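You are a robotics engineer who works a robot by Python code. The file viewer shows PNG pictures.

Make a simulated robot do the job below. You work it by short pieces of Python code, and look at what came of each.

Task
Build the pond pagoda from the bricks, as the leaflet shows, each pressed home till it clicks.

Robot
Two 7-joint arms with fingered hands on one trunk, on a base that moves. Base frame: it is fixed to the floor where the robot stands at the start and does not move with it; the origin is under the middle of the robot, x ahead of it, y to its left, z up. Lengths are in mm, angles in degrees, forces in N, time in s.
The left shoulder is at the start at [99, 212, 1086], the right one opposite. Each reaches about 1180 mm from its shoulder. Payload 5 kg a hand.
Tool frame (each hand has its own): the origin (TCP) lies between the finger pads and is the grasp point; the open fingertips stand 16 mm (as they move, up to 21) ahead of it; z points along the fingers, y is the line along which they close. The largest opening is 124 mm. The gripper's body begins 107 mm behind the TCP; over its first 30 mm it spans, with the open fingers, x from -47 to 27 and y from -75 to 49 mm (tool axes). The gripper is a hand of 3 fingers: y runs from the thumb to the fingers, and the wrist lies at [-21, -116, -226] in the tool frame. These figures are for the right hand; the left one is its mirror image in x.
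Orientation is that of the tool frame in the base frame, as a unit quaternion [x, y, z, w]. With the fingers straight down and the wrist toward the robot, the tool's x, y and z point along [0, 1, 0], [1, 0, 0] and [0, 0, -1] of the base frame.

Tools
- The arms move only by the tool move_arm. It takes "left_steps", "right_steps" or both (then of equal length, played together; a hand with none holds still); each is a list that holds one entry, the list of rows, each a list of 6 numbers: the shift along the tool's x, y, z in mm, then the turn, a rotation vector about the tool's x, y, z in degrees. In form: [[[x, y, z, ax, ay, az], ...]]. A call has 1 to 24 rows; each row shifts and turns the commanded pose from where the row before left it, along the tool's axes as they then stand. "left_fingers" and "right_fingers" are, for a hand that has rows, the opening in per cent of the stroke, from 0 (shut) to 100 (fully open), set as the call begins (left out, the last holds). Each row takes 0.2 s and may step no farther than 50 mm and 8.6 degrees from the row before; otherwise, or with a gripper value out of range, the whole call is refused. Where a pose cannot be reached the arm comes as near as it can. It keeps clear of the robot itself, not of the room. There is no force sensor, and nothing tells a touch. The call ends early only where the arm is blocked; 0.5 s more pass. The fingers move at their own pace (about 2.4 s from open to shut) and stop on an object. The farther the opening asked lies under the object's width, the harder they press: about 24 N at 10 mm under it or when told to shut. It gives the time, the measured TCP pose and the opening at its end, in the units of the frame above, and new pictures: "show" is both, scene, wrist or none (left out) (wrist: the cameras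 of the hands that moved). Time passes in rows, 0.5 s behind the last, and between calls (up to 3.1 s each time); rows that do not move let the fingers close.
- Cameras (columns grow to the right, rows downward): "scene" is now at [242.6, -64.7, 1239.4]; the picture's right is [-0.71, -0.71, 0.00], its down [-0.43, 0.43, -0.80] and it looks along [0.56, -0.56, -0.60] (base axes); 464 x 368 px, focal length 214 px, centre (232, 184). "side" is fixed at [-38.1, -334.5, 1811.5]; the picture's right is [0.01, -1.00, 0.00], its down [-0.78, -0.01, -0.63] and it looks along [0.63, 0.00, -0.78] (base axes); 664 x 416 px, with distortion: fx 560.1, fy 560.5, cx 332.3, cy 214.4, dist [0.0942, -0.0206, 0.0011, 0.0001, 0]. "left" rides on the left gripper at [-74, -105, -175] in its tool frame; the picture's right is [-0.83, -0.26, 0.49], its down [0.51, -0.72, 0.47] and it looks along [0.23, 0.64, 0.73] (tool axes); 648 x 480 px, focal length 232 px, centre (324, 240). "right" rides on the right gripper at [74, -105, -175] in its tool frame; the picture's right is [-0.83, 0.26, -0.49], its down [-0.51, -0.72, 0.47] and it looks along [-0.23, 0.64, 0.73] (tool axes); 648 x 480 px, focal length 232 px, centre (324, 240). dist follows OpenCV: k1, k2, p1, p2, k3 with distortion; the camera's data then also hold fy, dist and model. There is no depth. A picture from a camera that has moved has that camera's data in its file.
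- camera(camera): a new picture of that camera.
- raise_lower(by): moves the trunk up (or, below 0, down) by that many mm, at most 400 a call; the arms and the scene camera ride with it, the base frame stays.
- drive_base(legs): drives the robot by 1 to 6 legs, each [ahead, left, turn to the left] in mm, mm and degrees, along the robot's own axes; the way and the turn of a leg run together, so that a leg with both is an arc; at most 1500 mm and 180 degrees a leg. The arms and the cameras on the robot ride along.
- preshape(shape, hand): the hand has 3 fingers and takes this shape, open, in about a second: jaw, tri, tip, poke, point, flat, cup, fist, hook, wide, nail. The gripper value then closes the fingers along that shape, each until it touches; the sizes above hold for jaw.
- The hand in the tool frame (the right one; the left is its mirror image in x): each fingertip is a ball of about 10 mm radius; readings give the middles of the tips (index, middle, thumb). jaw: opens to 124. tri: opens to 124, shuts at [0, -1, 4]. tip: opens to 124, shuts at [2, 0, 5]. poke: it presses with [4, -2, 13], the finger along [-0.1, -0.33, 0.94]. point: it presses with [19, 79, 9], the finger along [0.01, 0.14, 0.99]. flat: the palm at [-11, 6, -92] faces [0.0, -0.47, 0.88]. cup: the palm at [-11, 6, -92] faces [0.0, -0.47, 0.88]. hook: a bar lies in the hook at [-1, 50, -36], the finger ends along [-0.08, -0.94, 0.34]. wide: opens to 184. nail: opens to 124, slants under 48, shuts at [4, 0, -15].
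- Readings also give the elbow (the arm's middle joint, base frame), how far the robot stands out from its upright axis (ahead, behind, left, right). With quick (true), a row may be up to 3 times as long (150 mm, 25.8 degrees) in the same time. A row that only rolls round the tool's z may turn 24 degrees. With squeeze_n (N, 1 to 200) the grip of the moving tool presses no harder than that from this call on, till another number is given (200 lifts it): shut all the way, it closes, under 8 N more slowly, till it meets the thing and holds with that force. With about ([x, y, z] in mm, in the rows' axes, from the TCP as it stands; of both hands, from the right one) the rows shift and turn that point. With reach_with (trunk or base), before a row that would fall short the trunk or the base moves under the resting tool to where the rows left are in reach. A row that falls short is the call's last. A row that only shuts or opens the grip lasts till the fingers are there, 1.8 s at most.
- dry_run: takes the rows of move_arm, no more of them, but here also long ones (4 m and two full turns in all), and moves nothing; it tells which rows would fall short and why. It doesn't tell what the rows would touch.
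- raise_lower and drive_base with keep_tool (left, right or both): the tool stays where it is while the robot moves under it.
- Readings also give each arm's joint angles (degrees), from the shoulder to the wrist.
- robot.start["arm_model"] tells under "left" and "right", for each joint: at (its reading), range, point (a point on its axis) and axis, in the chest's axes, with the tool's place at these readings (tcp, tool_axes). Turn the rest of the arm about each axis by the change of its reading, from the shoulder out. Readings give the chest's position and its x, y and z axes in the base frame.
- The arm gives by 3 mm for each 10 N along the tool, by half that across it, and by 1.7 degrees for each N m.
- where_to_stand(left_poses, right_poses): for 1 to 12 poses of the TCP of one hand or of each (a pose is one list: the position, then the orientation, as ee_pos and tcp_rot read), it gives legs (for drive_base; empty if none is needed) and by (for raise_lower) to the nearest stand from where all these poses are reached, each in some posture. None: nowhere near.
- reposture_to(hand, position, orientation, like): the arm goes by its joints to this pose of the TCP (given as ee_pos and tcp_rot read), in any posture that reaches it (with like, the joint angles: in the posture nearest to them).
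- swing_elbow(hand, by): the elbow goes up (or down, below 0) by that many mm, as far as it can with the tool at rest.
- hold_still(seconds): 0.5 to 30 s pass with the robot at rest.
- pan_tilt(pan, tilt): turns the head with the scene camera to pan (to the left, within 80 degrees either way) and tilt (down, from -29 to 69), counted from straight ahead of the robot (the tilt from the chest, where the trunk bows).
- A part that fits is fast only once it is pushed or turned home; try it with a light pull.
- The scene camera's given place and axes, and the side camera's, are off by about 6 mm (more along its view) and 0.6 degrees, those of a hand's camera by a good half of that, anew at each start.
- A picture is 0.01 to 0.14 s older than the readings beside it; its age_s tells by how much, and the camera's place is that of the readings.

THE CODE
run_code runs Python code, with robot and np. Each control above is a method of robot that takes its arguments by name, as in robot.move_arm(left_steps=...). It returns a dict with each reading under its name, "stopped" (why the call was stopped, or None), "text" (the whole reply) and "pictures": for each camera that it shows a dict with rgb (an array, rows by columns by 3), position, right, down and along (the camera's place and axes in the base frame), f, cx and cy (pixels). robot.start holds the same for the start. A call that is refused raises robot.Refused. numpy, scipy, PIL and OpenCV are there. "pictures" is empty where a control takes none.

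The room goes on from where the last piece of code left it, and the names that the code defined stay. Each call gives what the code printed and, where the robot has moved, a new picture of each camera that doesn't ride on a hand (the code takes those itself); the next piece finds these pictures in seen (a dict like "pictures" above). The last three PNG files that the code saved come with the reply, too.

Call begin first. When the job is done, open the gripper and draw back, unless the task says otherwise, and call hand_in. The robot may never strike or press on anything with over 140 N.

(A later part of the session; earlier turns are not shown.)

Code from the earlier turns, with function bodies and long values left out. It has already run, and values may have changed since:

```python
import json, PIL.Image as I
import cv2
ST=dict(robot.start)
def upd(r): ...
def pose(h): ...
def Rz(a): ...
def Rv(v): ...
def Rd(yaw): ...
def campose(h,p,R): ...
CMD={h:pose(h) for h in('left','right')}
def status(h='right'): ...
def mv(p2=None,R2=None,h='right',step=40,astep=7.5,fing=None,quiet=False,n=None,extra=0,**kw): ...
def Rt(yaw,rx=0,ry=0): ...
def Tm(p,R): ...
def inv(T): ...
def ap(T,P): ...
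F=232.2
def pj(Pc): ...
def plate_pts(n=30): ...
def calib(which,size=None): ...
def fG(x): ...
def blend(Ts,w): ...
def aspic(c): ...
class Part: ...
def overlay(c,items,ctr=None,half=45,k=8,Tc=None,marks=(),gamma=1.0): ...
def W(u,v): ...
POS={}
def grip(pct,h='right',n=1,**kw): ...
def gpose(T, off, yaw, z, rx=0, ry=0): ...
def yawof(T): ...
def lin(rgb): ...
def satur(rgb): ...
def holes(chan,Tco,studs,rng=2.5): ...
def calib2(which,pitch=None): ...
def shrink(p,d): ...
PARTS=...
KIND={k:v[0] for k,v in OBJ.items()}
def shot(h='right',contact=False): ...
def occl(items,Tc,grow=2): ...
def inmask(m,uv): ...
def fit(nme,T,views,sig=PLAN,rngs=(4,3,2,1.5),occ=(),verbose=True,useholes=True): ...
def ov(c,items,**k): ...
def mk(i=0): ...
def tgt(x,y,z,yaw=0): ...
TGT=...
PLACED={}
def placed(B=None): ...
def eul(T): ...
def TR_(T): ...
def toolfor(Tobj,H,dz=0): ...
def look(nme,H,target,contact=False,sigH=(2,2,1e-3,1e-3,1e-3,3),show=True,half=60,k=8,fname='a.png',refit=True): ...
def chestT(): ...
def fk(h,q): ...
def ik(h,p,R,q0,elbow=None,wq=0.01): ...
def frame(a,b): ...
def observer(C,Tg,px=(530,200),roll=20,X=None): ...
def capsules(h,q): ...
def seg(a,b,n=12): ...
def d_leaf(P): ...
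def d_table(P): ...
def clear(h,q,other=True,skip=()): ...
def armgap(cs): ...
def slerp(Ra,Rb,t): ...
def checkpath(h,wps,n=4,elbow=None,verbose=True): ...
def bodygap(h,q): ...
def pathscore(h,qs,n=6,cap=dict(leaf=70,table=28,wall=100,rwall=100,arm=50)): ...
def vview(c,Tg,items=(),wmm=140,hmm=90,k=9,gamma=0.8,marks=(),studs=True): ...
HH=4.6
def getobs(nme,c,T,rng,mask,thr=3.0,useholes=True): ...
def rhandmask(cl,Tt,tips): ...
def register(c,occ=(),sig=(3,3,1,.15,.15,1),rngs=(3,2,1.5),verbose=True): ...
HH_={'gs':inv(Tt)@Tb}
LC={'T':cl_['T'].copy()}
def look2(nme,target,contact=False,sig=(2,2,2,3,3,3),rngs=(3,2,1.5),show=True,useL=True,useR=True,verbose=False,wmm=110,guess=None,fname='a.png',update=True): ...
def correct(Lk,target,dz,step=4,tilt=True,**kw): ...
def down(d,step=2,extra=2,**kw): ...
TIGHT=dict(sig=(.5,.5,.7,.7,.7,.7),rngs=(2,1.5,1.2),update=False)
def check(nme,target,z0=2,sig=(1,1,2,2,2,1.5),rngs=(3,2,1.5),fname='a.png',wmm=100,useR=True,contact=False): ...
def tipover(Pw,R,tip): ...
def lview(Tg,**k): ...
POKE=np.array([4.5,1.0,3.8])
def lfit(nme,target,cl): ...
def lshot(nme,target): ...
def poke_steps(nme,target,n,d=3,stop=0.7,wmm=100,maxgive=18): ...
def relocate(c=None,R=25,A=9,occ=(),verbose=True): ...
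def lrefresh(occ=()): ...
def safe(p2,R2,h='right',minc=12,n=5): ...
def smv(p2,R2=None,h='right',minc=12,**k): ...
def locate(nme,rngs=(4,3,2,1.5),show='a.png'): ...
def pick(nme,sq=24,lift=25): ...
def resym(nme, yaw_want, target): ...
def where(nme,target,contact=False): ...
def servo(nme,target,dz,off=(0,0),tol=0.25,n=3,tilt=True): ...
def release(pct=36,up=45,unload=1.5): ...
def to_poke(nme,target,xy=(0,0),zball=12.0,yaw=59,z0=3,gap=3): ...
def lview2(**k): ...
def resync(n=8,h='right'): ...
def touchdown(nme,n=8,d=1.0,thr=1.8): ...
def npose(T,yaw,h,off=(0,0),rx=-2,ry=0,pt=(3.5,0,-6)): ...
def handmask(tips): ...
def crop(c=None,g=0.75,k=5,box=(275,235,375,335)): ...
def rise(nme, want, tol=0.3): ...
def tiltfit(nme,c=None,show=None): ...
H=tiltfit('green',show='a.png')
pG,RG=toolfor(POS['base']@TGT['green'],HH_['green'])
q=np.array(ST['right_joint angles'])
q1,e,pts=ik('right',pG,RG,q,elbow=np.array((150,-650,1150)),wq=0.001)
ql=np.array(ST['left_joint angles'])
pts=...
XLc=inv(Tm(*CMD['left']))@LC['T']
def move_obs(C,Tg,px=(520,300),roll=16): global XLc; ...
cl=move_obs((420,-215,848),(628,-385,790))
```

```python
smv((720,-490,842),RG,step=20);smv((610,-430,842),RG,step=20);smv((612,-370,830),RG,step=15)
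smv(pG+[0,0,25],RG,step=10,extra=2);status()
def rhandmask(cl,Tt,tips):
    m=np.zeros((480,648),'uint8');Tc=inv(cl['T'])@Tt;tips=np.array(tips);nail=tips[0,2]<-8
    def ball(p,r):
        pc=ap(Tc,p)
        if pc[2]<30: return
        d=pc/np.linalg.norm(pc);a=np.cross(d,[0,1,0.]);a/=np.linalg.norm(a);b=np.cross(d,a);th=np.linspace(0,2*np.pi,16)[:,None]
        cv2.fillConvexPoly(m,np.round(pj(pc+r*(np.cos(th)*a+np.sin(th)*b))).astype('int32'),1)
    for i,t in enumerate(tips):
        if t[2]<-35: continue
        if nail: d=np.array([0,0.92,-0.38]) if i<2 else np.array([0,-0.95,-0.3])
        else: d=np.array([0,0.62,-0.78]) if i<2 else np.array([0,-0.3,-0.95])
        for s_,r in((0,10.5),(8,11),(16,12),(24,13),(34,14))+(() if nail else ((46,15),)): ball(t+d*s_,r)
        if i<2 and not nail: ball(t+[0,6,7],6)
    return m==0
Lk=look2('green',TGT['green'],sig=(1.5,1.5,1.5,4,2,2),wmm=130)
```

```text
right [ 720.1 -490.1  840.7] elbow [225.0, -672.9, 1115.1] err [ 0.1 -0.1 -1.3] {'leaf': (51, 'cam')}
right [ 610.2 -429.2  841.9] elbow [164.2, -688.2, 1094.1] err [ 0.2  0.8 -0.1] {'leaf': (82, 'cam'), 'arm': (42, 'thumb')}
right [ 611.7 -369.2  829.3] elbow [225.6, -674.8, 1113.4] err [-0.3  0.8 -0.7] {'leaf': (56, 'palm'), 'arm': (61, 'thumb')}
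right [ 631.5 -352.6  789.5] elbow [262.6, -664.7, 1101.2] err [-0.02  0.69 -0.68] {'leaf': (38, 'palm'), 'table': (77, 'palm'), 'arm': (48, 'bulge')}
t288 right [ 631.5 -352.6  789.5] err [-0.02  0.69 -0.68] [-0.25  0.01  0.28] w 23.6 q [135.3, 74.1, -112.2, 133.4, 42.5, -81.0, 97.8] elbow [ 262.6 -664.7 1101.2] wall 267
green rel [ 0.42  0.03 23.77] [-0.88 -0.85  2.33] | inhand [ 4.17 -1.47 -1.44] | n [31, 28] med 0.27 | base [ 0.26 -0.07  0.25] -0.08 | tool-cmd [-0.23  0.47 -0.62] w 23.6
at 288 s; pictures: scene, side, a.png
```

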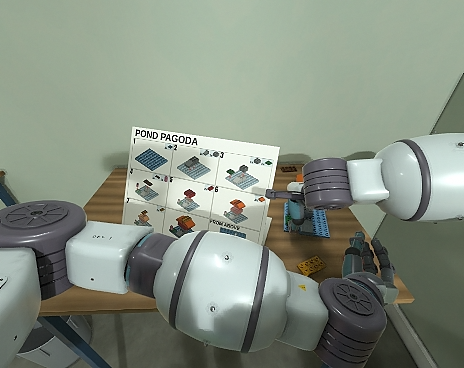

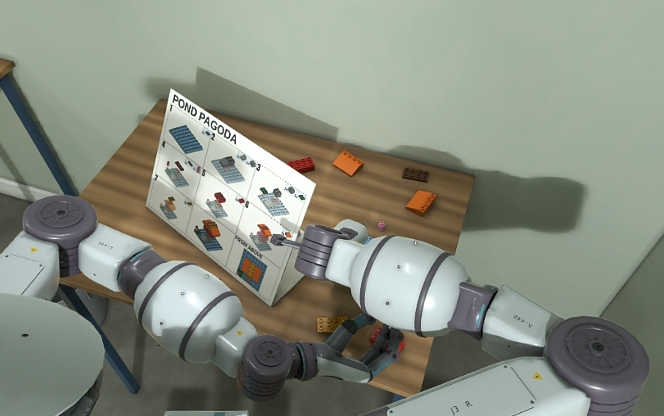

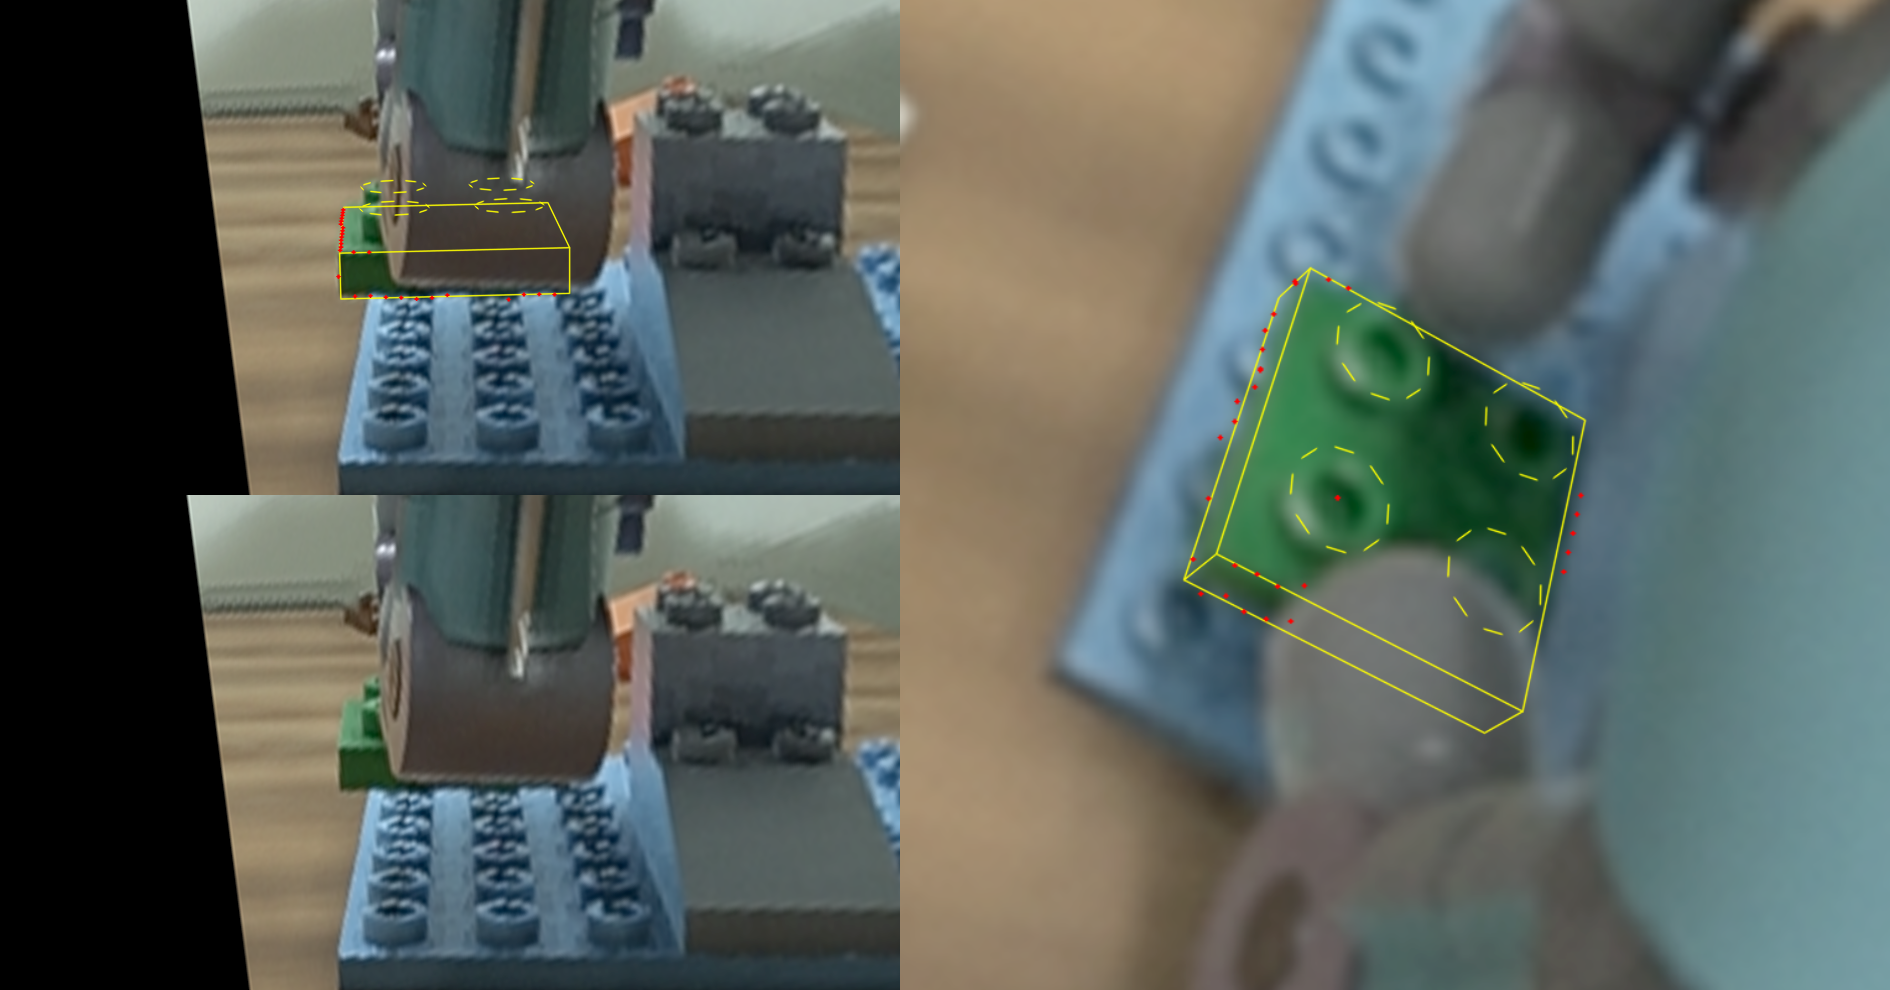

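```python
cl=Lk['cl'];c=Lk['c']
I.fromarray(vview(cl,ap(POS['base'],[0,25,65]),[('g1',POS['base']@TGT['g1'])],wmm=130,hmm=110,k=8)).save('a.png')
c['mask']=np.ones((480,648),bool);cv2.circle(m_:=np.zeros((480,648),'uint8'),(0,0),1,1)
def colmask(c,nme):
    l=c['img'];g=(l[...,1]-np.maximum(l[...,0],l[...,2]))/(l.sum(2)+8);return g
g=colmask(c,'green');d=dict(c);d['rgb']=np.repeat(np.clip(128+g*400,0,255)[...,None],3,2)
hq,sc=holes(np.ascontiguousarray(c['img'].max(2)-c['img'].min(2)),inv(c['T'])@Lk['Tb'],PARTS['p22'].studs+[0,0,HH]);print(sc)
Tco=inv(Lk['Tb'])@c['T']
for q_,s_ in zip(hq,PARTS['p22'].studs):
    dd=Tco[:3,:3]@np.array([(q_[0]-324)/F,(q_[1]-240)/F,1]);P_=Tco[:3,3]+dd*(11-Tco[2,3])/dd[2];print(s_,P_-s_)
I.fromarray(np.hstack([ov(d,[('green',Lk['Tb'])],half=35,k=10),ov(c,[('green',Lk['Tb'])],half=35,k=10,gamma=0.6,marks=[(q_,(255,0,0)) for q_ in hq])])).save('b.png')
```

```text
[0.27 0.78 0.41 0.56]
[-8.  -8.   6.4] [ 0.25 -2.75  4.6 ]
[-8.   8.   6.4] [-0.09  0.29  4.6 ]
[ 8.  -8.   6.4] [ 1.77 -0.66  4.6 ]
[8.  8.  6.4] [ 0.12 -0.05  4.6 ]
at 288 s; pictures: a.png, b.png
```

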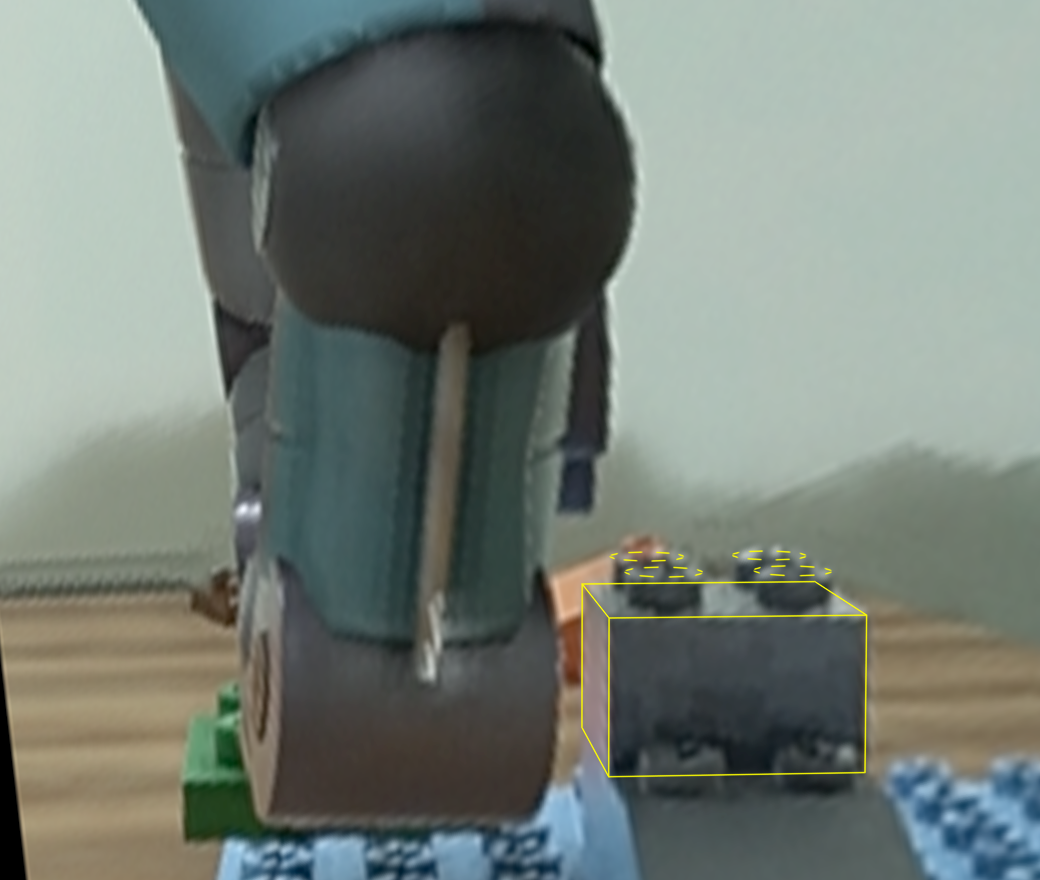

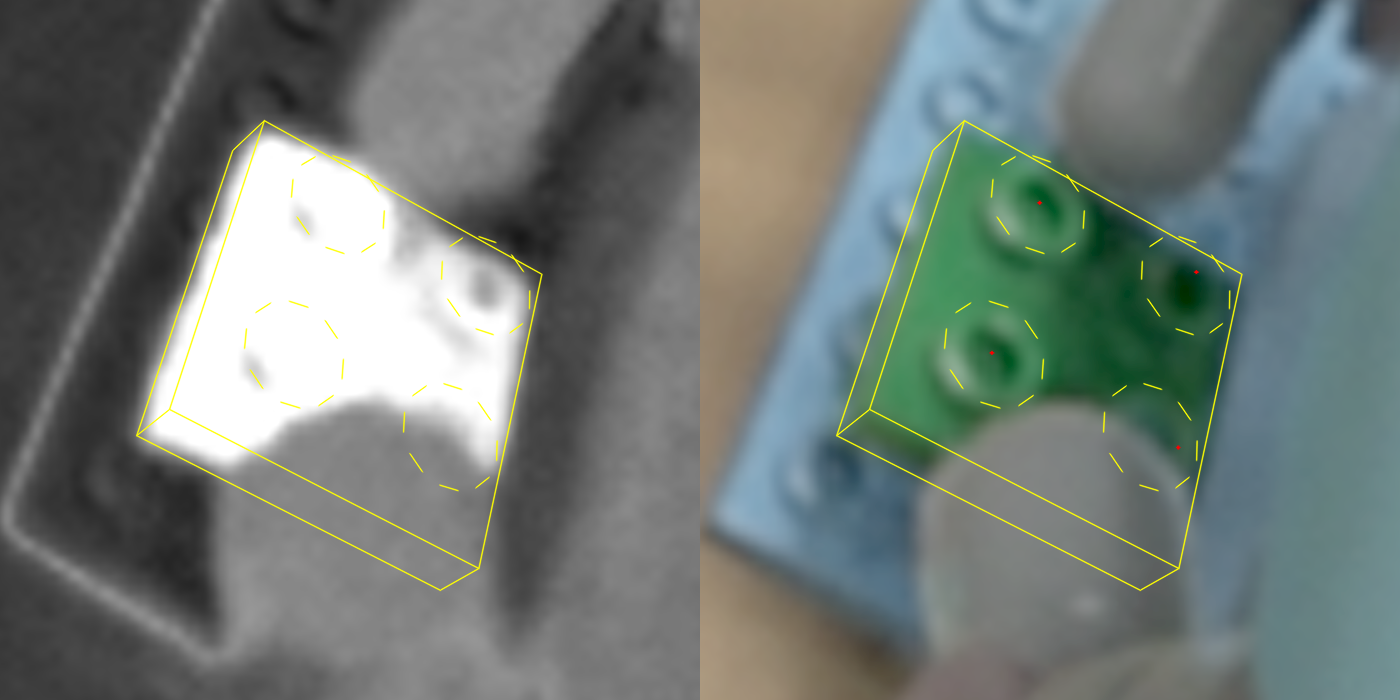

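```python
HH_['green']=HH_['green']@Tm((0,0.1,0),Rz(-0.9))
tgG=TGT['green']@Tm((0,0,0),Rv((-3,0,0)))
def servo(nme,target,dz,off=(0,0),tol=0.25,n=3,tilt=True):
    tg=Tm((0,0,dz),np.eye(3))@target@Tm((off[0],off[1],0),np.eye(3));Lk=where(nme,tg)
    for i in range(n):
        E=Lk['E']
        if np.abs(E[:2,3]).max()<tol and abs(E[2,3])<0.5 and abs(eul(E)[2])<0.6: break
        correct(Lk,tg,0,tilt=tilt and i==0);Lk=where(nme,tg)
    return Lk
servo('green',tgG,15,tol=0.5,n=1);print(clear('right',ST['right_joint angles']))
servo('green',tgG,6.8,tol=0.4,n=3)
Lk=look2('green',TGT['green'],wmm=130,**TIGHT)
```

```text
green rel [ 0.44 -0.32  8.76] [ 2.13 -0.94  1.39] n 39 med 0.05 base [ 0.24 -0.07  0.26] give -0.7
  green rel [-0.04 -0.2   0.71] [ 0.08 -0.   -0.22] n 37 med 0.03 base [0.73 0.13 0.16] give 1.0
{'leaf': (32, 'palm'), 'table': (70, 'palm'), 'wall': (312, 'fing'), 'rwall': (208, 'upper'), 'arm': (44, 'bulge')}
  green rel [-0.04 -0.64  8.89] [ 0.08  0.   -0.23] n 36 med 0.03 base [0.73 0.14 0.17] give 1.0
  green rel [-0.08 -0.11 -0.43] [ 0.02  0.02 -0.16] n 30 med 0.05 base [ 0.01  0.27 -0.07] give -0.6
green rel [-0.38 -0.19  6.64] [-3.26 -0.05 -0.02] | inhand [ 4.29 -1.7  -1.67] | n [43, 11] med 0.16 | base [ 0.01  0.29 -0.1 ] 0.03 | tool-cmd [-0.6   0.23 -0.32] w 23.6
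at 290 s; pictures: scene, side, a.png
```

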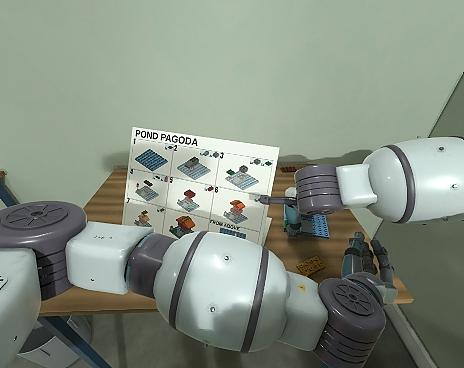

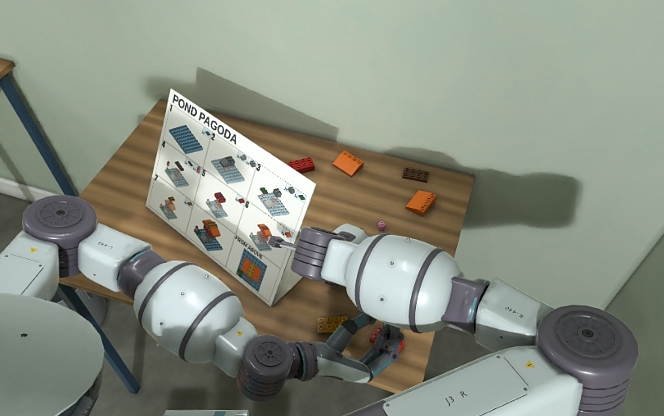

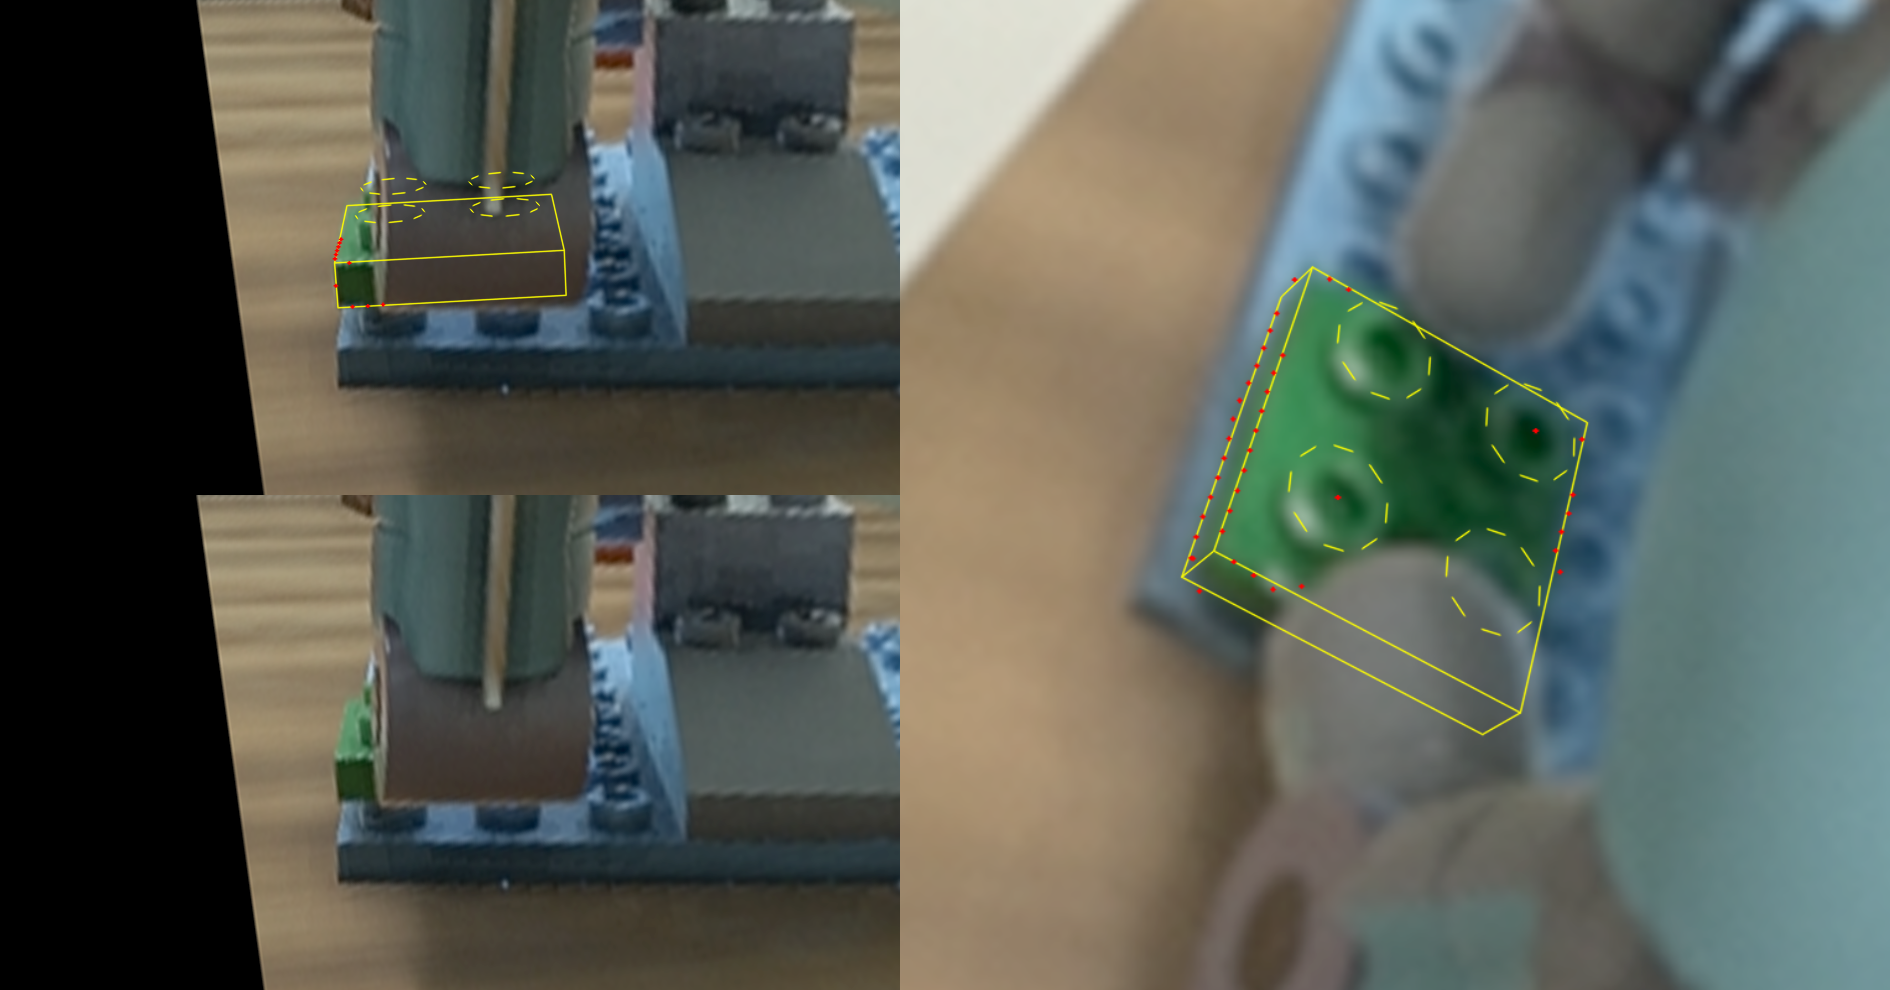

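```python
for i in range(3):
    down(1.4);Lk=where('green',TGT['green'],contact=True)
Lk=look2('green',TGT['green'],wmm=100,contact=True,sig=(.5,.5,.7,2,1,1),rngs=(2,1.5,1.2),update=False)
```

```text
green rel [-0.18  0.    5.58] [-2.97 -0.08 -0.3 ] n 25 med 0.04 base [0.39 0.57 0.07] give 0.3
  green rel [-0.43  0.07  4.63] [-2.95 -0.06 -0.2 ] n 24 med 0.04 base [ 0.71 -0.07  0.11] give 1.4
  green rel [ 0.6  -0.19  3.04] [-2.95 -0.1  -0.36] n 26 med 0.03 base [-0.27  0.43 -0.09] give 0.5
green rel [ 0.11 -0.07  3.76] [-1.4   0.11 -0.57] | inhand [ 4.37 -1.85 -2.12] | n [42, 6] med 0.13 | base [-0.19  0.42 -0.13] 0.16 | tool-cmd [-0.05 -0.09  0.56] w 23.6
at 292 s; pictures: scene, side, a.png
```

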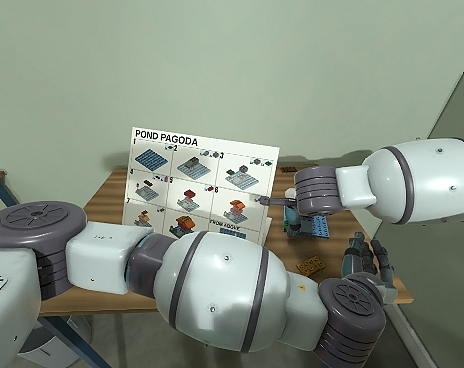

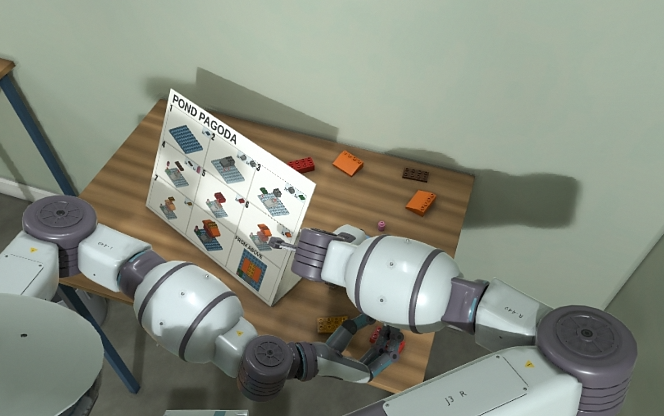

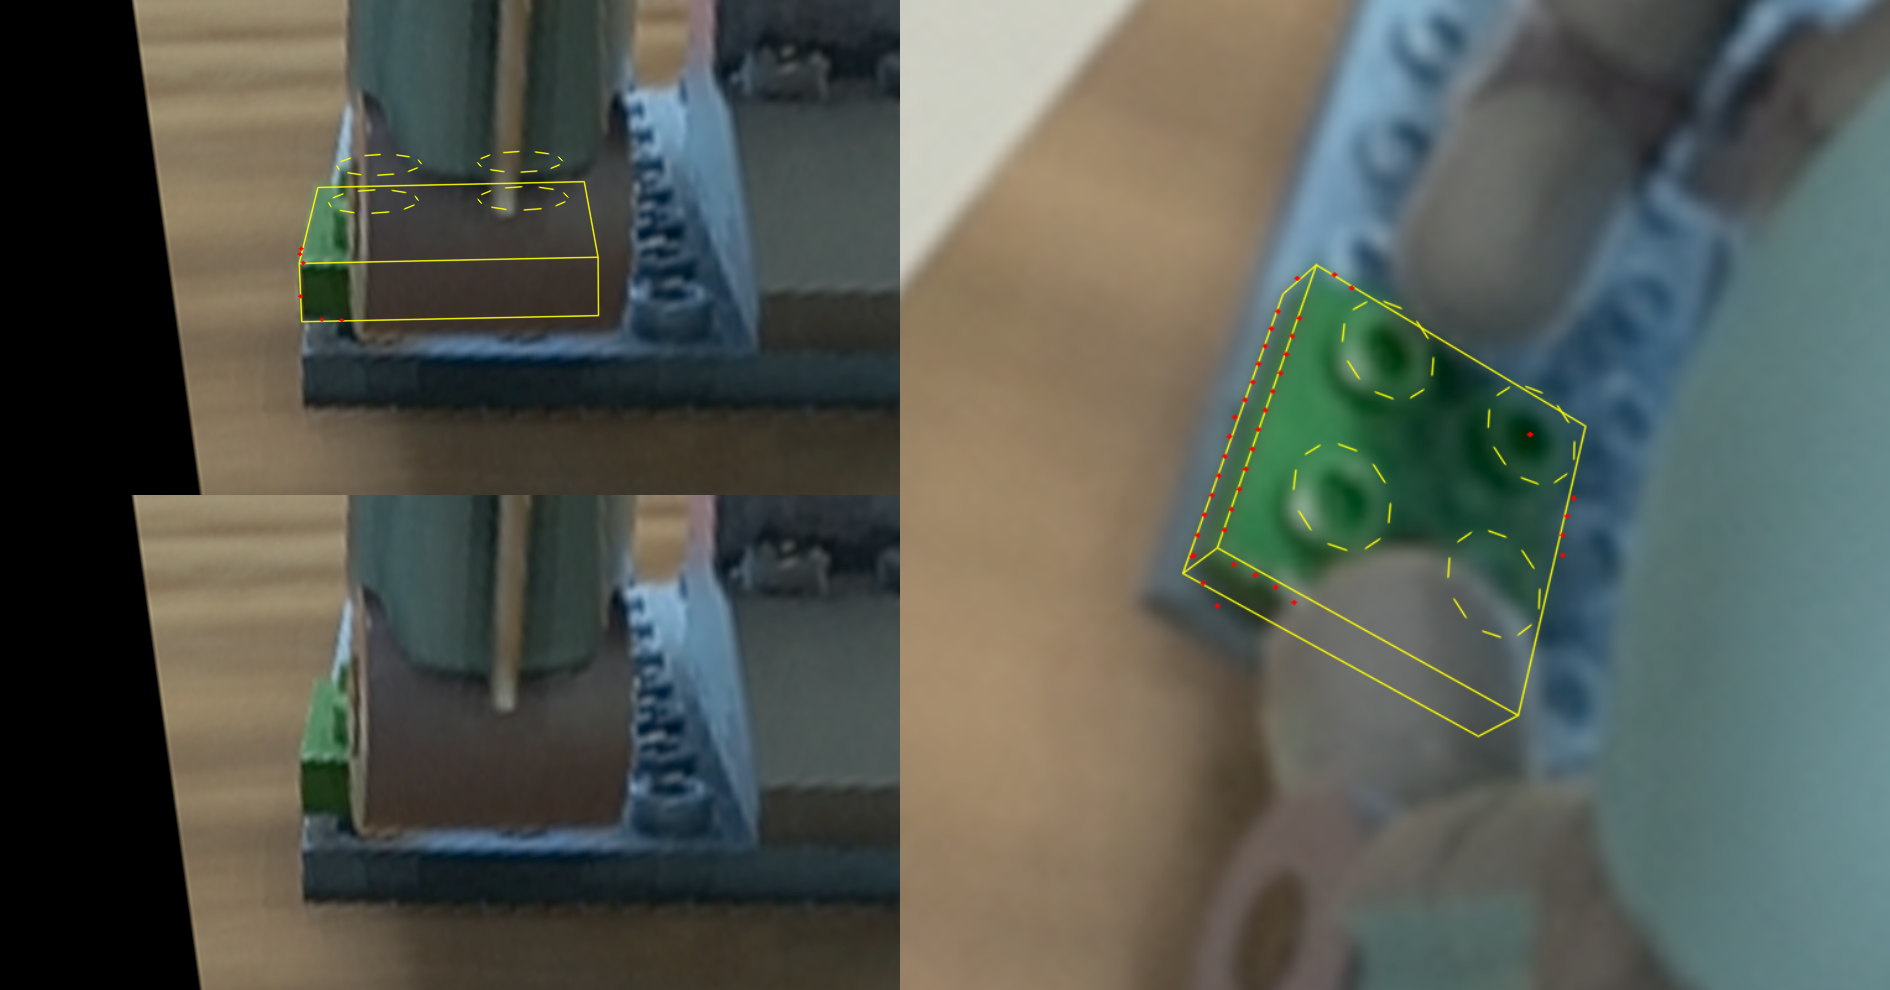

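```python
down(0.6);grip(29,n=3);mv(CMD['right'][0]+[0,0,10],step=3,quiet=True);mv(CMD['right'][0]+[0,0,45],step=12,quiet=True)
smv(CMD['right'][0]+[-15,-45,10],Rd(-15),step=15,extra=2)
g_=[('green',POS['base']@TGT['green']@Tm((0,0,3),np.eye(3)))]
c=relocate(occ=g_);cl=lrefresh(g_)
Lk=check('green',TGT['green'],3,rngs=(2,1.5))
```

```text
right [ 616.1 -396.5  831.8] elbow [171.9, -685.9, 1096.3] err [ 0.03  1.55 -1.05] {'leaf': (84, 'palm'), 'arm': (48, 'thumb')}
  fit base edges 39 holes 16 med 0.07 dx [ 0.8  -1.06 -0.27  0.    0.03  1.08] -> [ 646.24 -414.48  760.53] [  0.     0.03 -32.4 ]
base moved [-0.2  -0.06  0.  ] 0.08 now [ 646.24 -414.48  760.8 ] -32.4
  fit base edges 84 holes 5 med 0.14 dx [-0.29 -0.09 -0.29  0.14 -0.03 -0.03] -> [ 645.95 -414.4   760.51] [  0.14  -0.03 -32.43]
green rel [ 0.24 -0.09  2.97] [ 0.01 -0.08 -0.09] | inhand [51.21  2.2  62.56] | n [73, 74] med 0.21 | base [ 0.02 -0.   -0.29] 0.00 | tool-cmd [ 0.02  0.77 -0.11] w 35.0
at 298 s; pictures: scene, side, a.png
```

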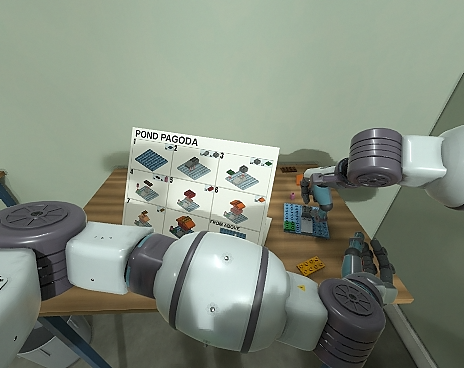

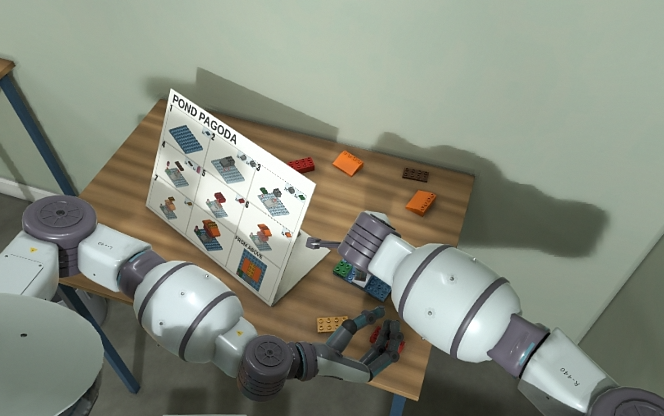

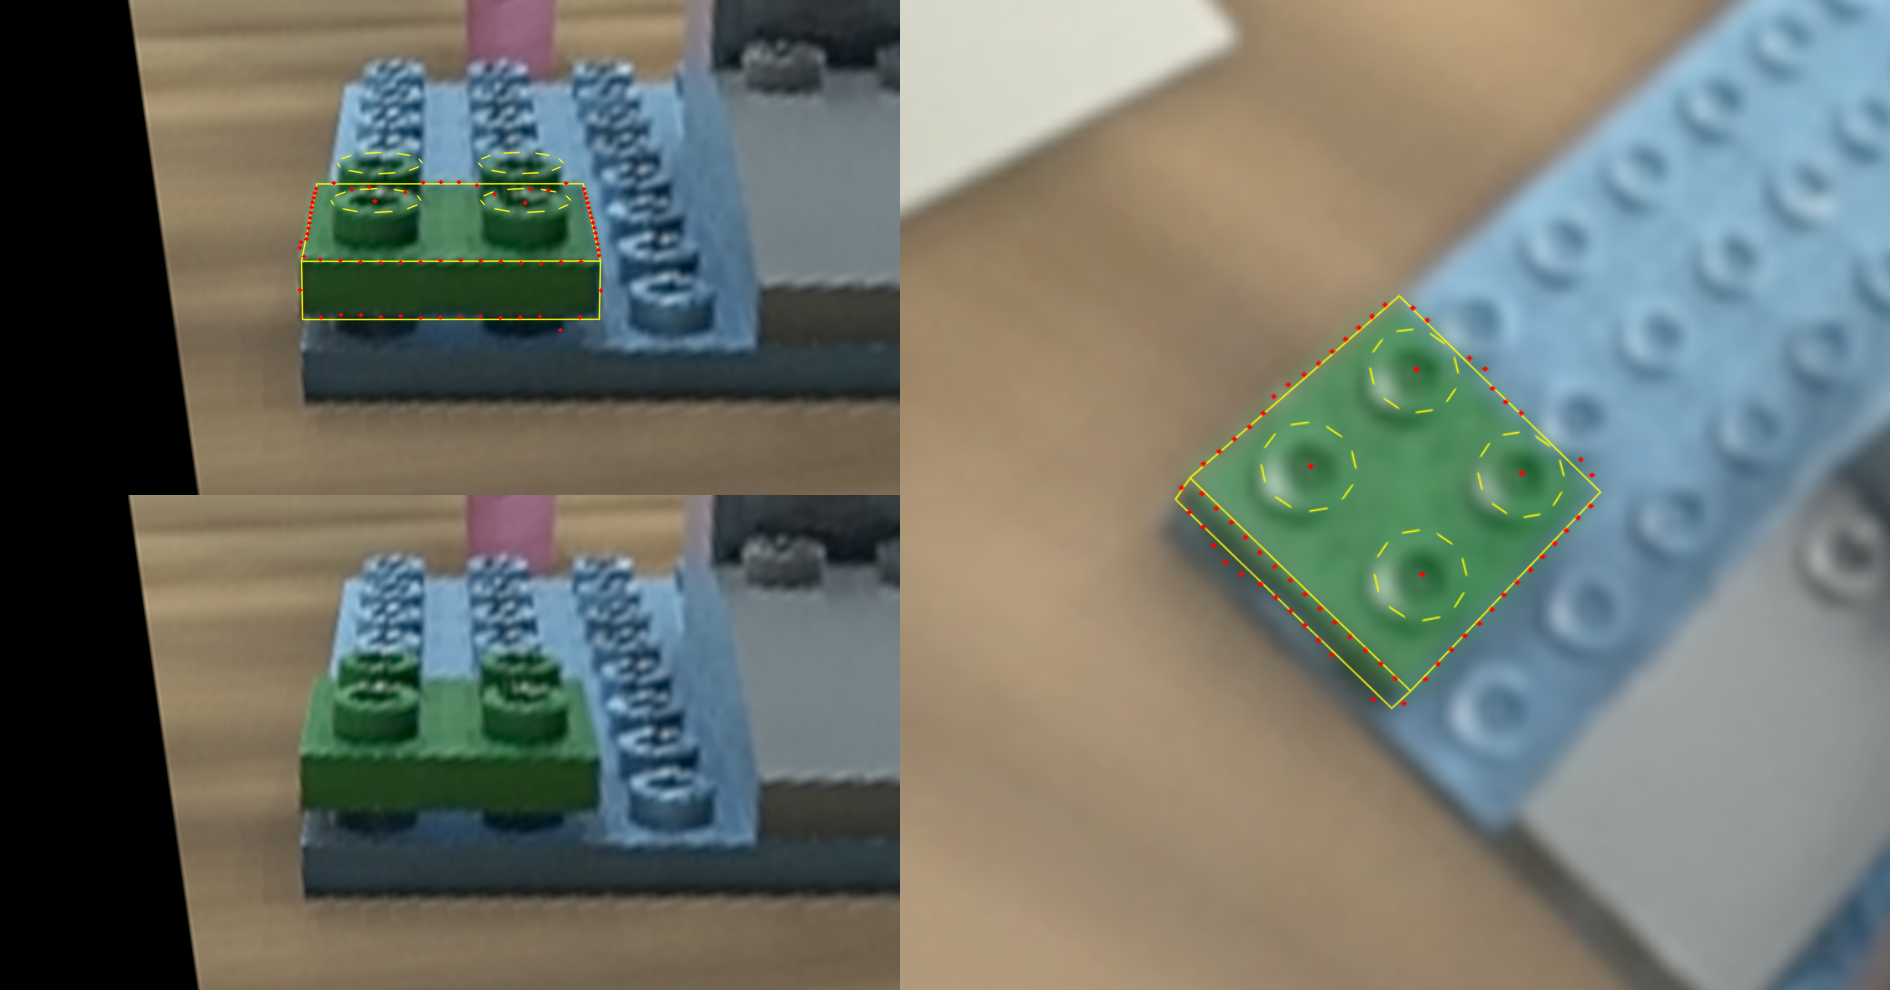

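```python
def poke_pose(nme,target,xy=(0,0),zball=12.0,yaw=59,z0=3,rx=-13,ry=4):
    ball=ap(POS['base']@target,[xy[0],xy[1],PARTS[KIND[nme]].h+zball+z0]);R=Rt(yaw,rx,ry);return tipover(ball,R,POKE),R
for yw in(45,60,75,90):
    p_,R_=poke_pose('green',TGT['green'],yaw=yw);q1,e,pts=ik('right',p_,R_,np.array(ST['right_joint angles']));print(yw,round(e,2),q1.round(),clear('right',q1))
```

```text
45 0.01 [ 130.   87. -108.  118.  110.  -31.  -29.] {'leaf': (36, 'fing'), 'table': (80, 'palm'), 'wall': (329, 'palm'), 'rwall': (141, 'upper'), 'arm': (30, 'cam')}
60 0.01 [122.  84. -99. 111. 127. -42. -53.] {'leaf': (35, 'fing'), 'table': (80, 'palm'), 'wall': (314, 'fore'), 'rwall': (155, 'upper'), 'arm': (46, 'cam')}
75 0.01 [115.  79. -91. 104. 133. -55. -68.] {'leaf': (36, 'fing'), 'table': (80, 'palm'), 'wall': (271, 'fore'), 'rwall': (174, 'upper'), 'arm': (75, 'cam')}
90 0.01 [110.  74. -84.  98. 135. -69. -78.] {'leaf': (39, 'fing'), 'table': (80, 'palm'), 'wall': (230, 'fore'), 'rwall': (199, 'upper'), 'arm': (100, 'bulge')}
at 298 s; pictures: none, as the robot has not moved
```

```python
def to_poke(nme,target,gap=3,via=35,**k):
    p,R=poke_pose(nme,target,**k)
    smv([p[0],p[1],max(p[2]+via,CMD['right'][0][2]-10)],R,step=20,astep=5);mv(p+[0,0,gap],R,step=8,extra=2,quiet=True)
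smv([622,-400,860],Rd(40))
upd(robot.preshape(shape='poke',hand='right'));upd(robot.hold_still(seconds=1))
to_poke('green',TGT['green'],yaw=65,via=60)
poke_steps('green',TGT['green'],7,d=2.5,stop=0.6,maxgive=10)
```

```text
right [ 622.2 -400.3  860.4] elbow [147.5, -687.8, 1092.5] err [ 0.2 -0.3  0.4] {'leaf': (68, 'palm'), 'arm': (69, 'thumb')}
right [ 635.9 -351.3  850.5] elbow [191.1, -678.4, 1093.2] err [ 0.92  0.56 -1.26] {'leaf': (35, 'fing')}
give [ 0.12  0.96 -0.86] corners [2.12 2.43 2.27 2.59] tip [5.1, 1.6, 4.0]
give [0.12 1.16 1.84] corners [0.46 3.38 0.38 3.29] tip [4.3, 2.0, 4.5]
give [1.12 0.46 2.94] corners [0.07 3.4  0.23 3.56] tip [3.8, 0.3, 3.4]
give [1.32 0.46 5.54] corners [-0.12  3.28 -0.25  3.14] tip [3.8, 0.3, 3.4]
give [1.42 0.76 7.94] corners [-0.08  3.36  0.09  3.53] tip [3.8, 0.3, 3.4]
give [-0.28  0.06  9.84] corners [-0.23 -0.19 -0.18 -0.14] tip [3.8, 0.3, 3.4]
at 313 s; pictures: scene, side, a.png
```

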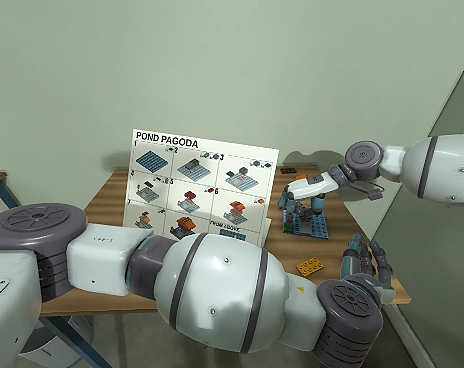

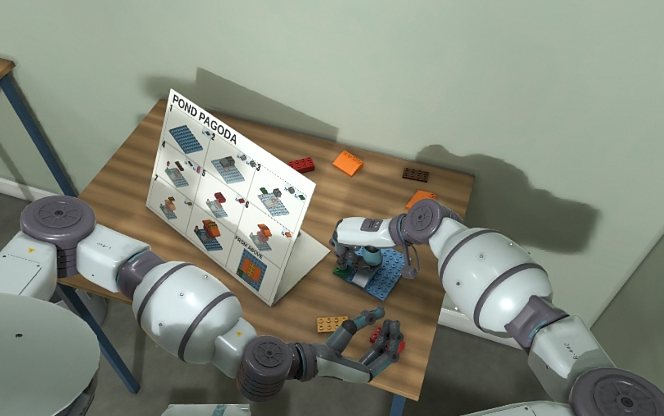

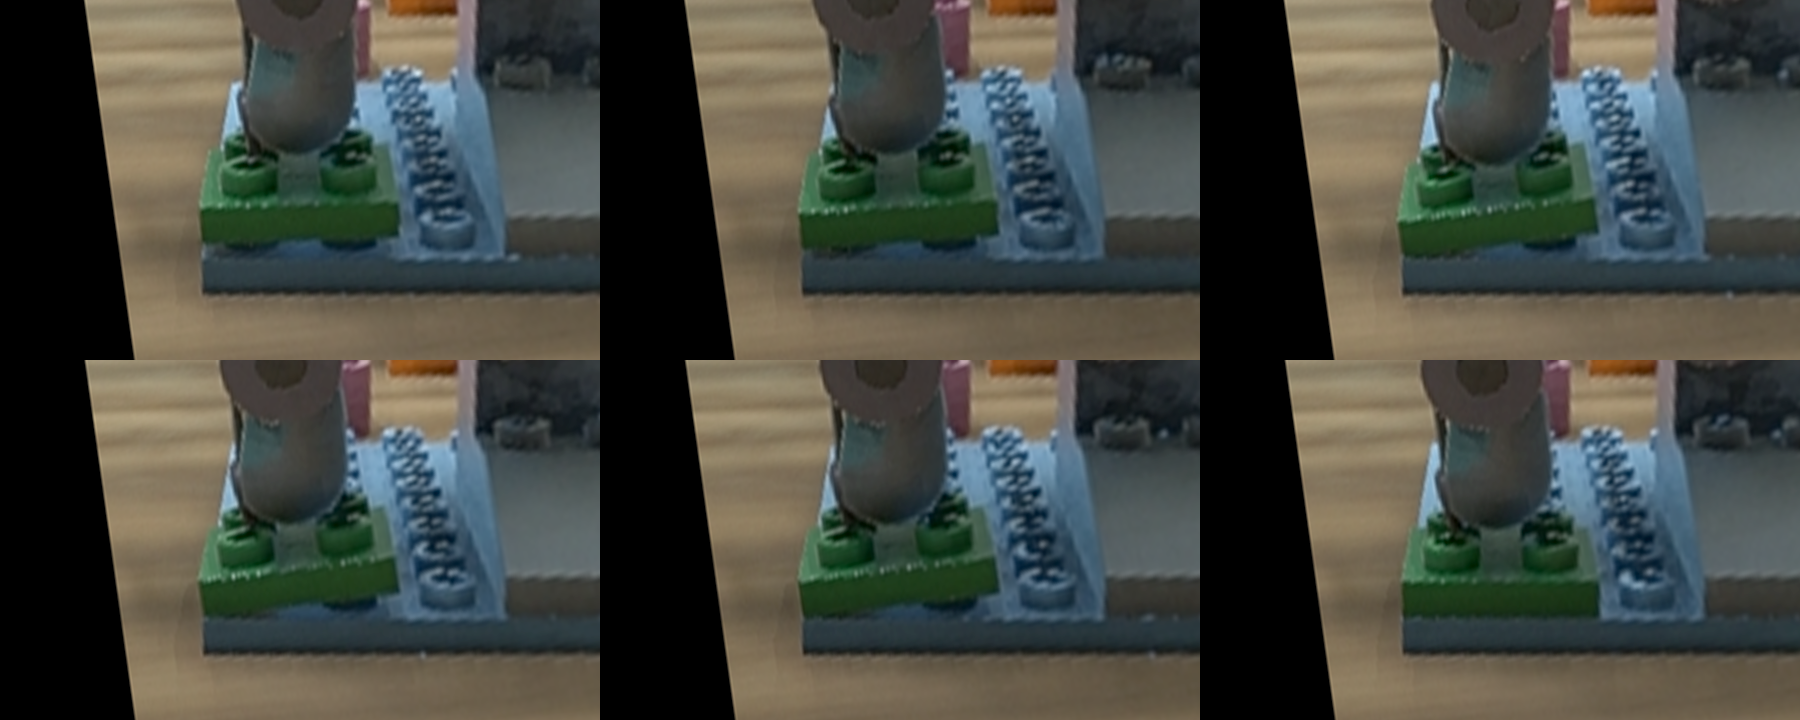

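```python
def unpoke(n=5,up=45):
    down(-3*n,step=1);mv(CMD['right'][0]+[0,0,up],step=10,quiet=True)
unpoke(4,65)
smv([690,-430,870],Rd(40),extra=1)
upd(robot.preshape(shape='tip',hand='right'));grip(28,n=2)
g_=[('green',POS['base']@TGT['green'])]
c=relocate(occ=g_);cl=lrefresh(g_)
Lk=check('green',TGT['green'],0,rngs=(2,1.5));PLACED['green']=TGT['green']
print(ST['right_fingertips'],ST['right_width'])
```

```text
right [ 689.4 -430.3  871.2] elbow [200.1, -678.0, 1097.2] err [-0.6 -0.3  1.2] {}
  fit base edges 89 holes 38 med 0.09 dx [ 0.37  0.15 -0.02  0.    0.09  0.03] -> [ 645.79 -414.01  760.78] [  0.     0.09 -32.37]
base moved [-0.63  0.15  0.  ] 0.03 now [ 645.79 -414.01  760.8 ] -32.37
  fit base edges 80 holes 4 med 0.11 dx [ 0.62 -0.01  0.02  0.01  0.    0.02] -> [ 646.3  -414.36  760.82] [  0.01   0.   -32.35]
green rel [ 0.17 -0.12 -0.28] [-0.91 -0.39  0.19] | inhand [100.8    7.57 103.27] | n [76, 76] med 0.16 | base [-0.    0.   -0.03] -0.00 | tool-cmd [-0.29  0.12  0.49] w 35.5
[[1.0, 26.3, 4.5], [-13.1, -5.6, -57.8], [1.0, -29.0, 3.7]] 35.5
at 323 s; pictures: scene, side, a.png
```

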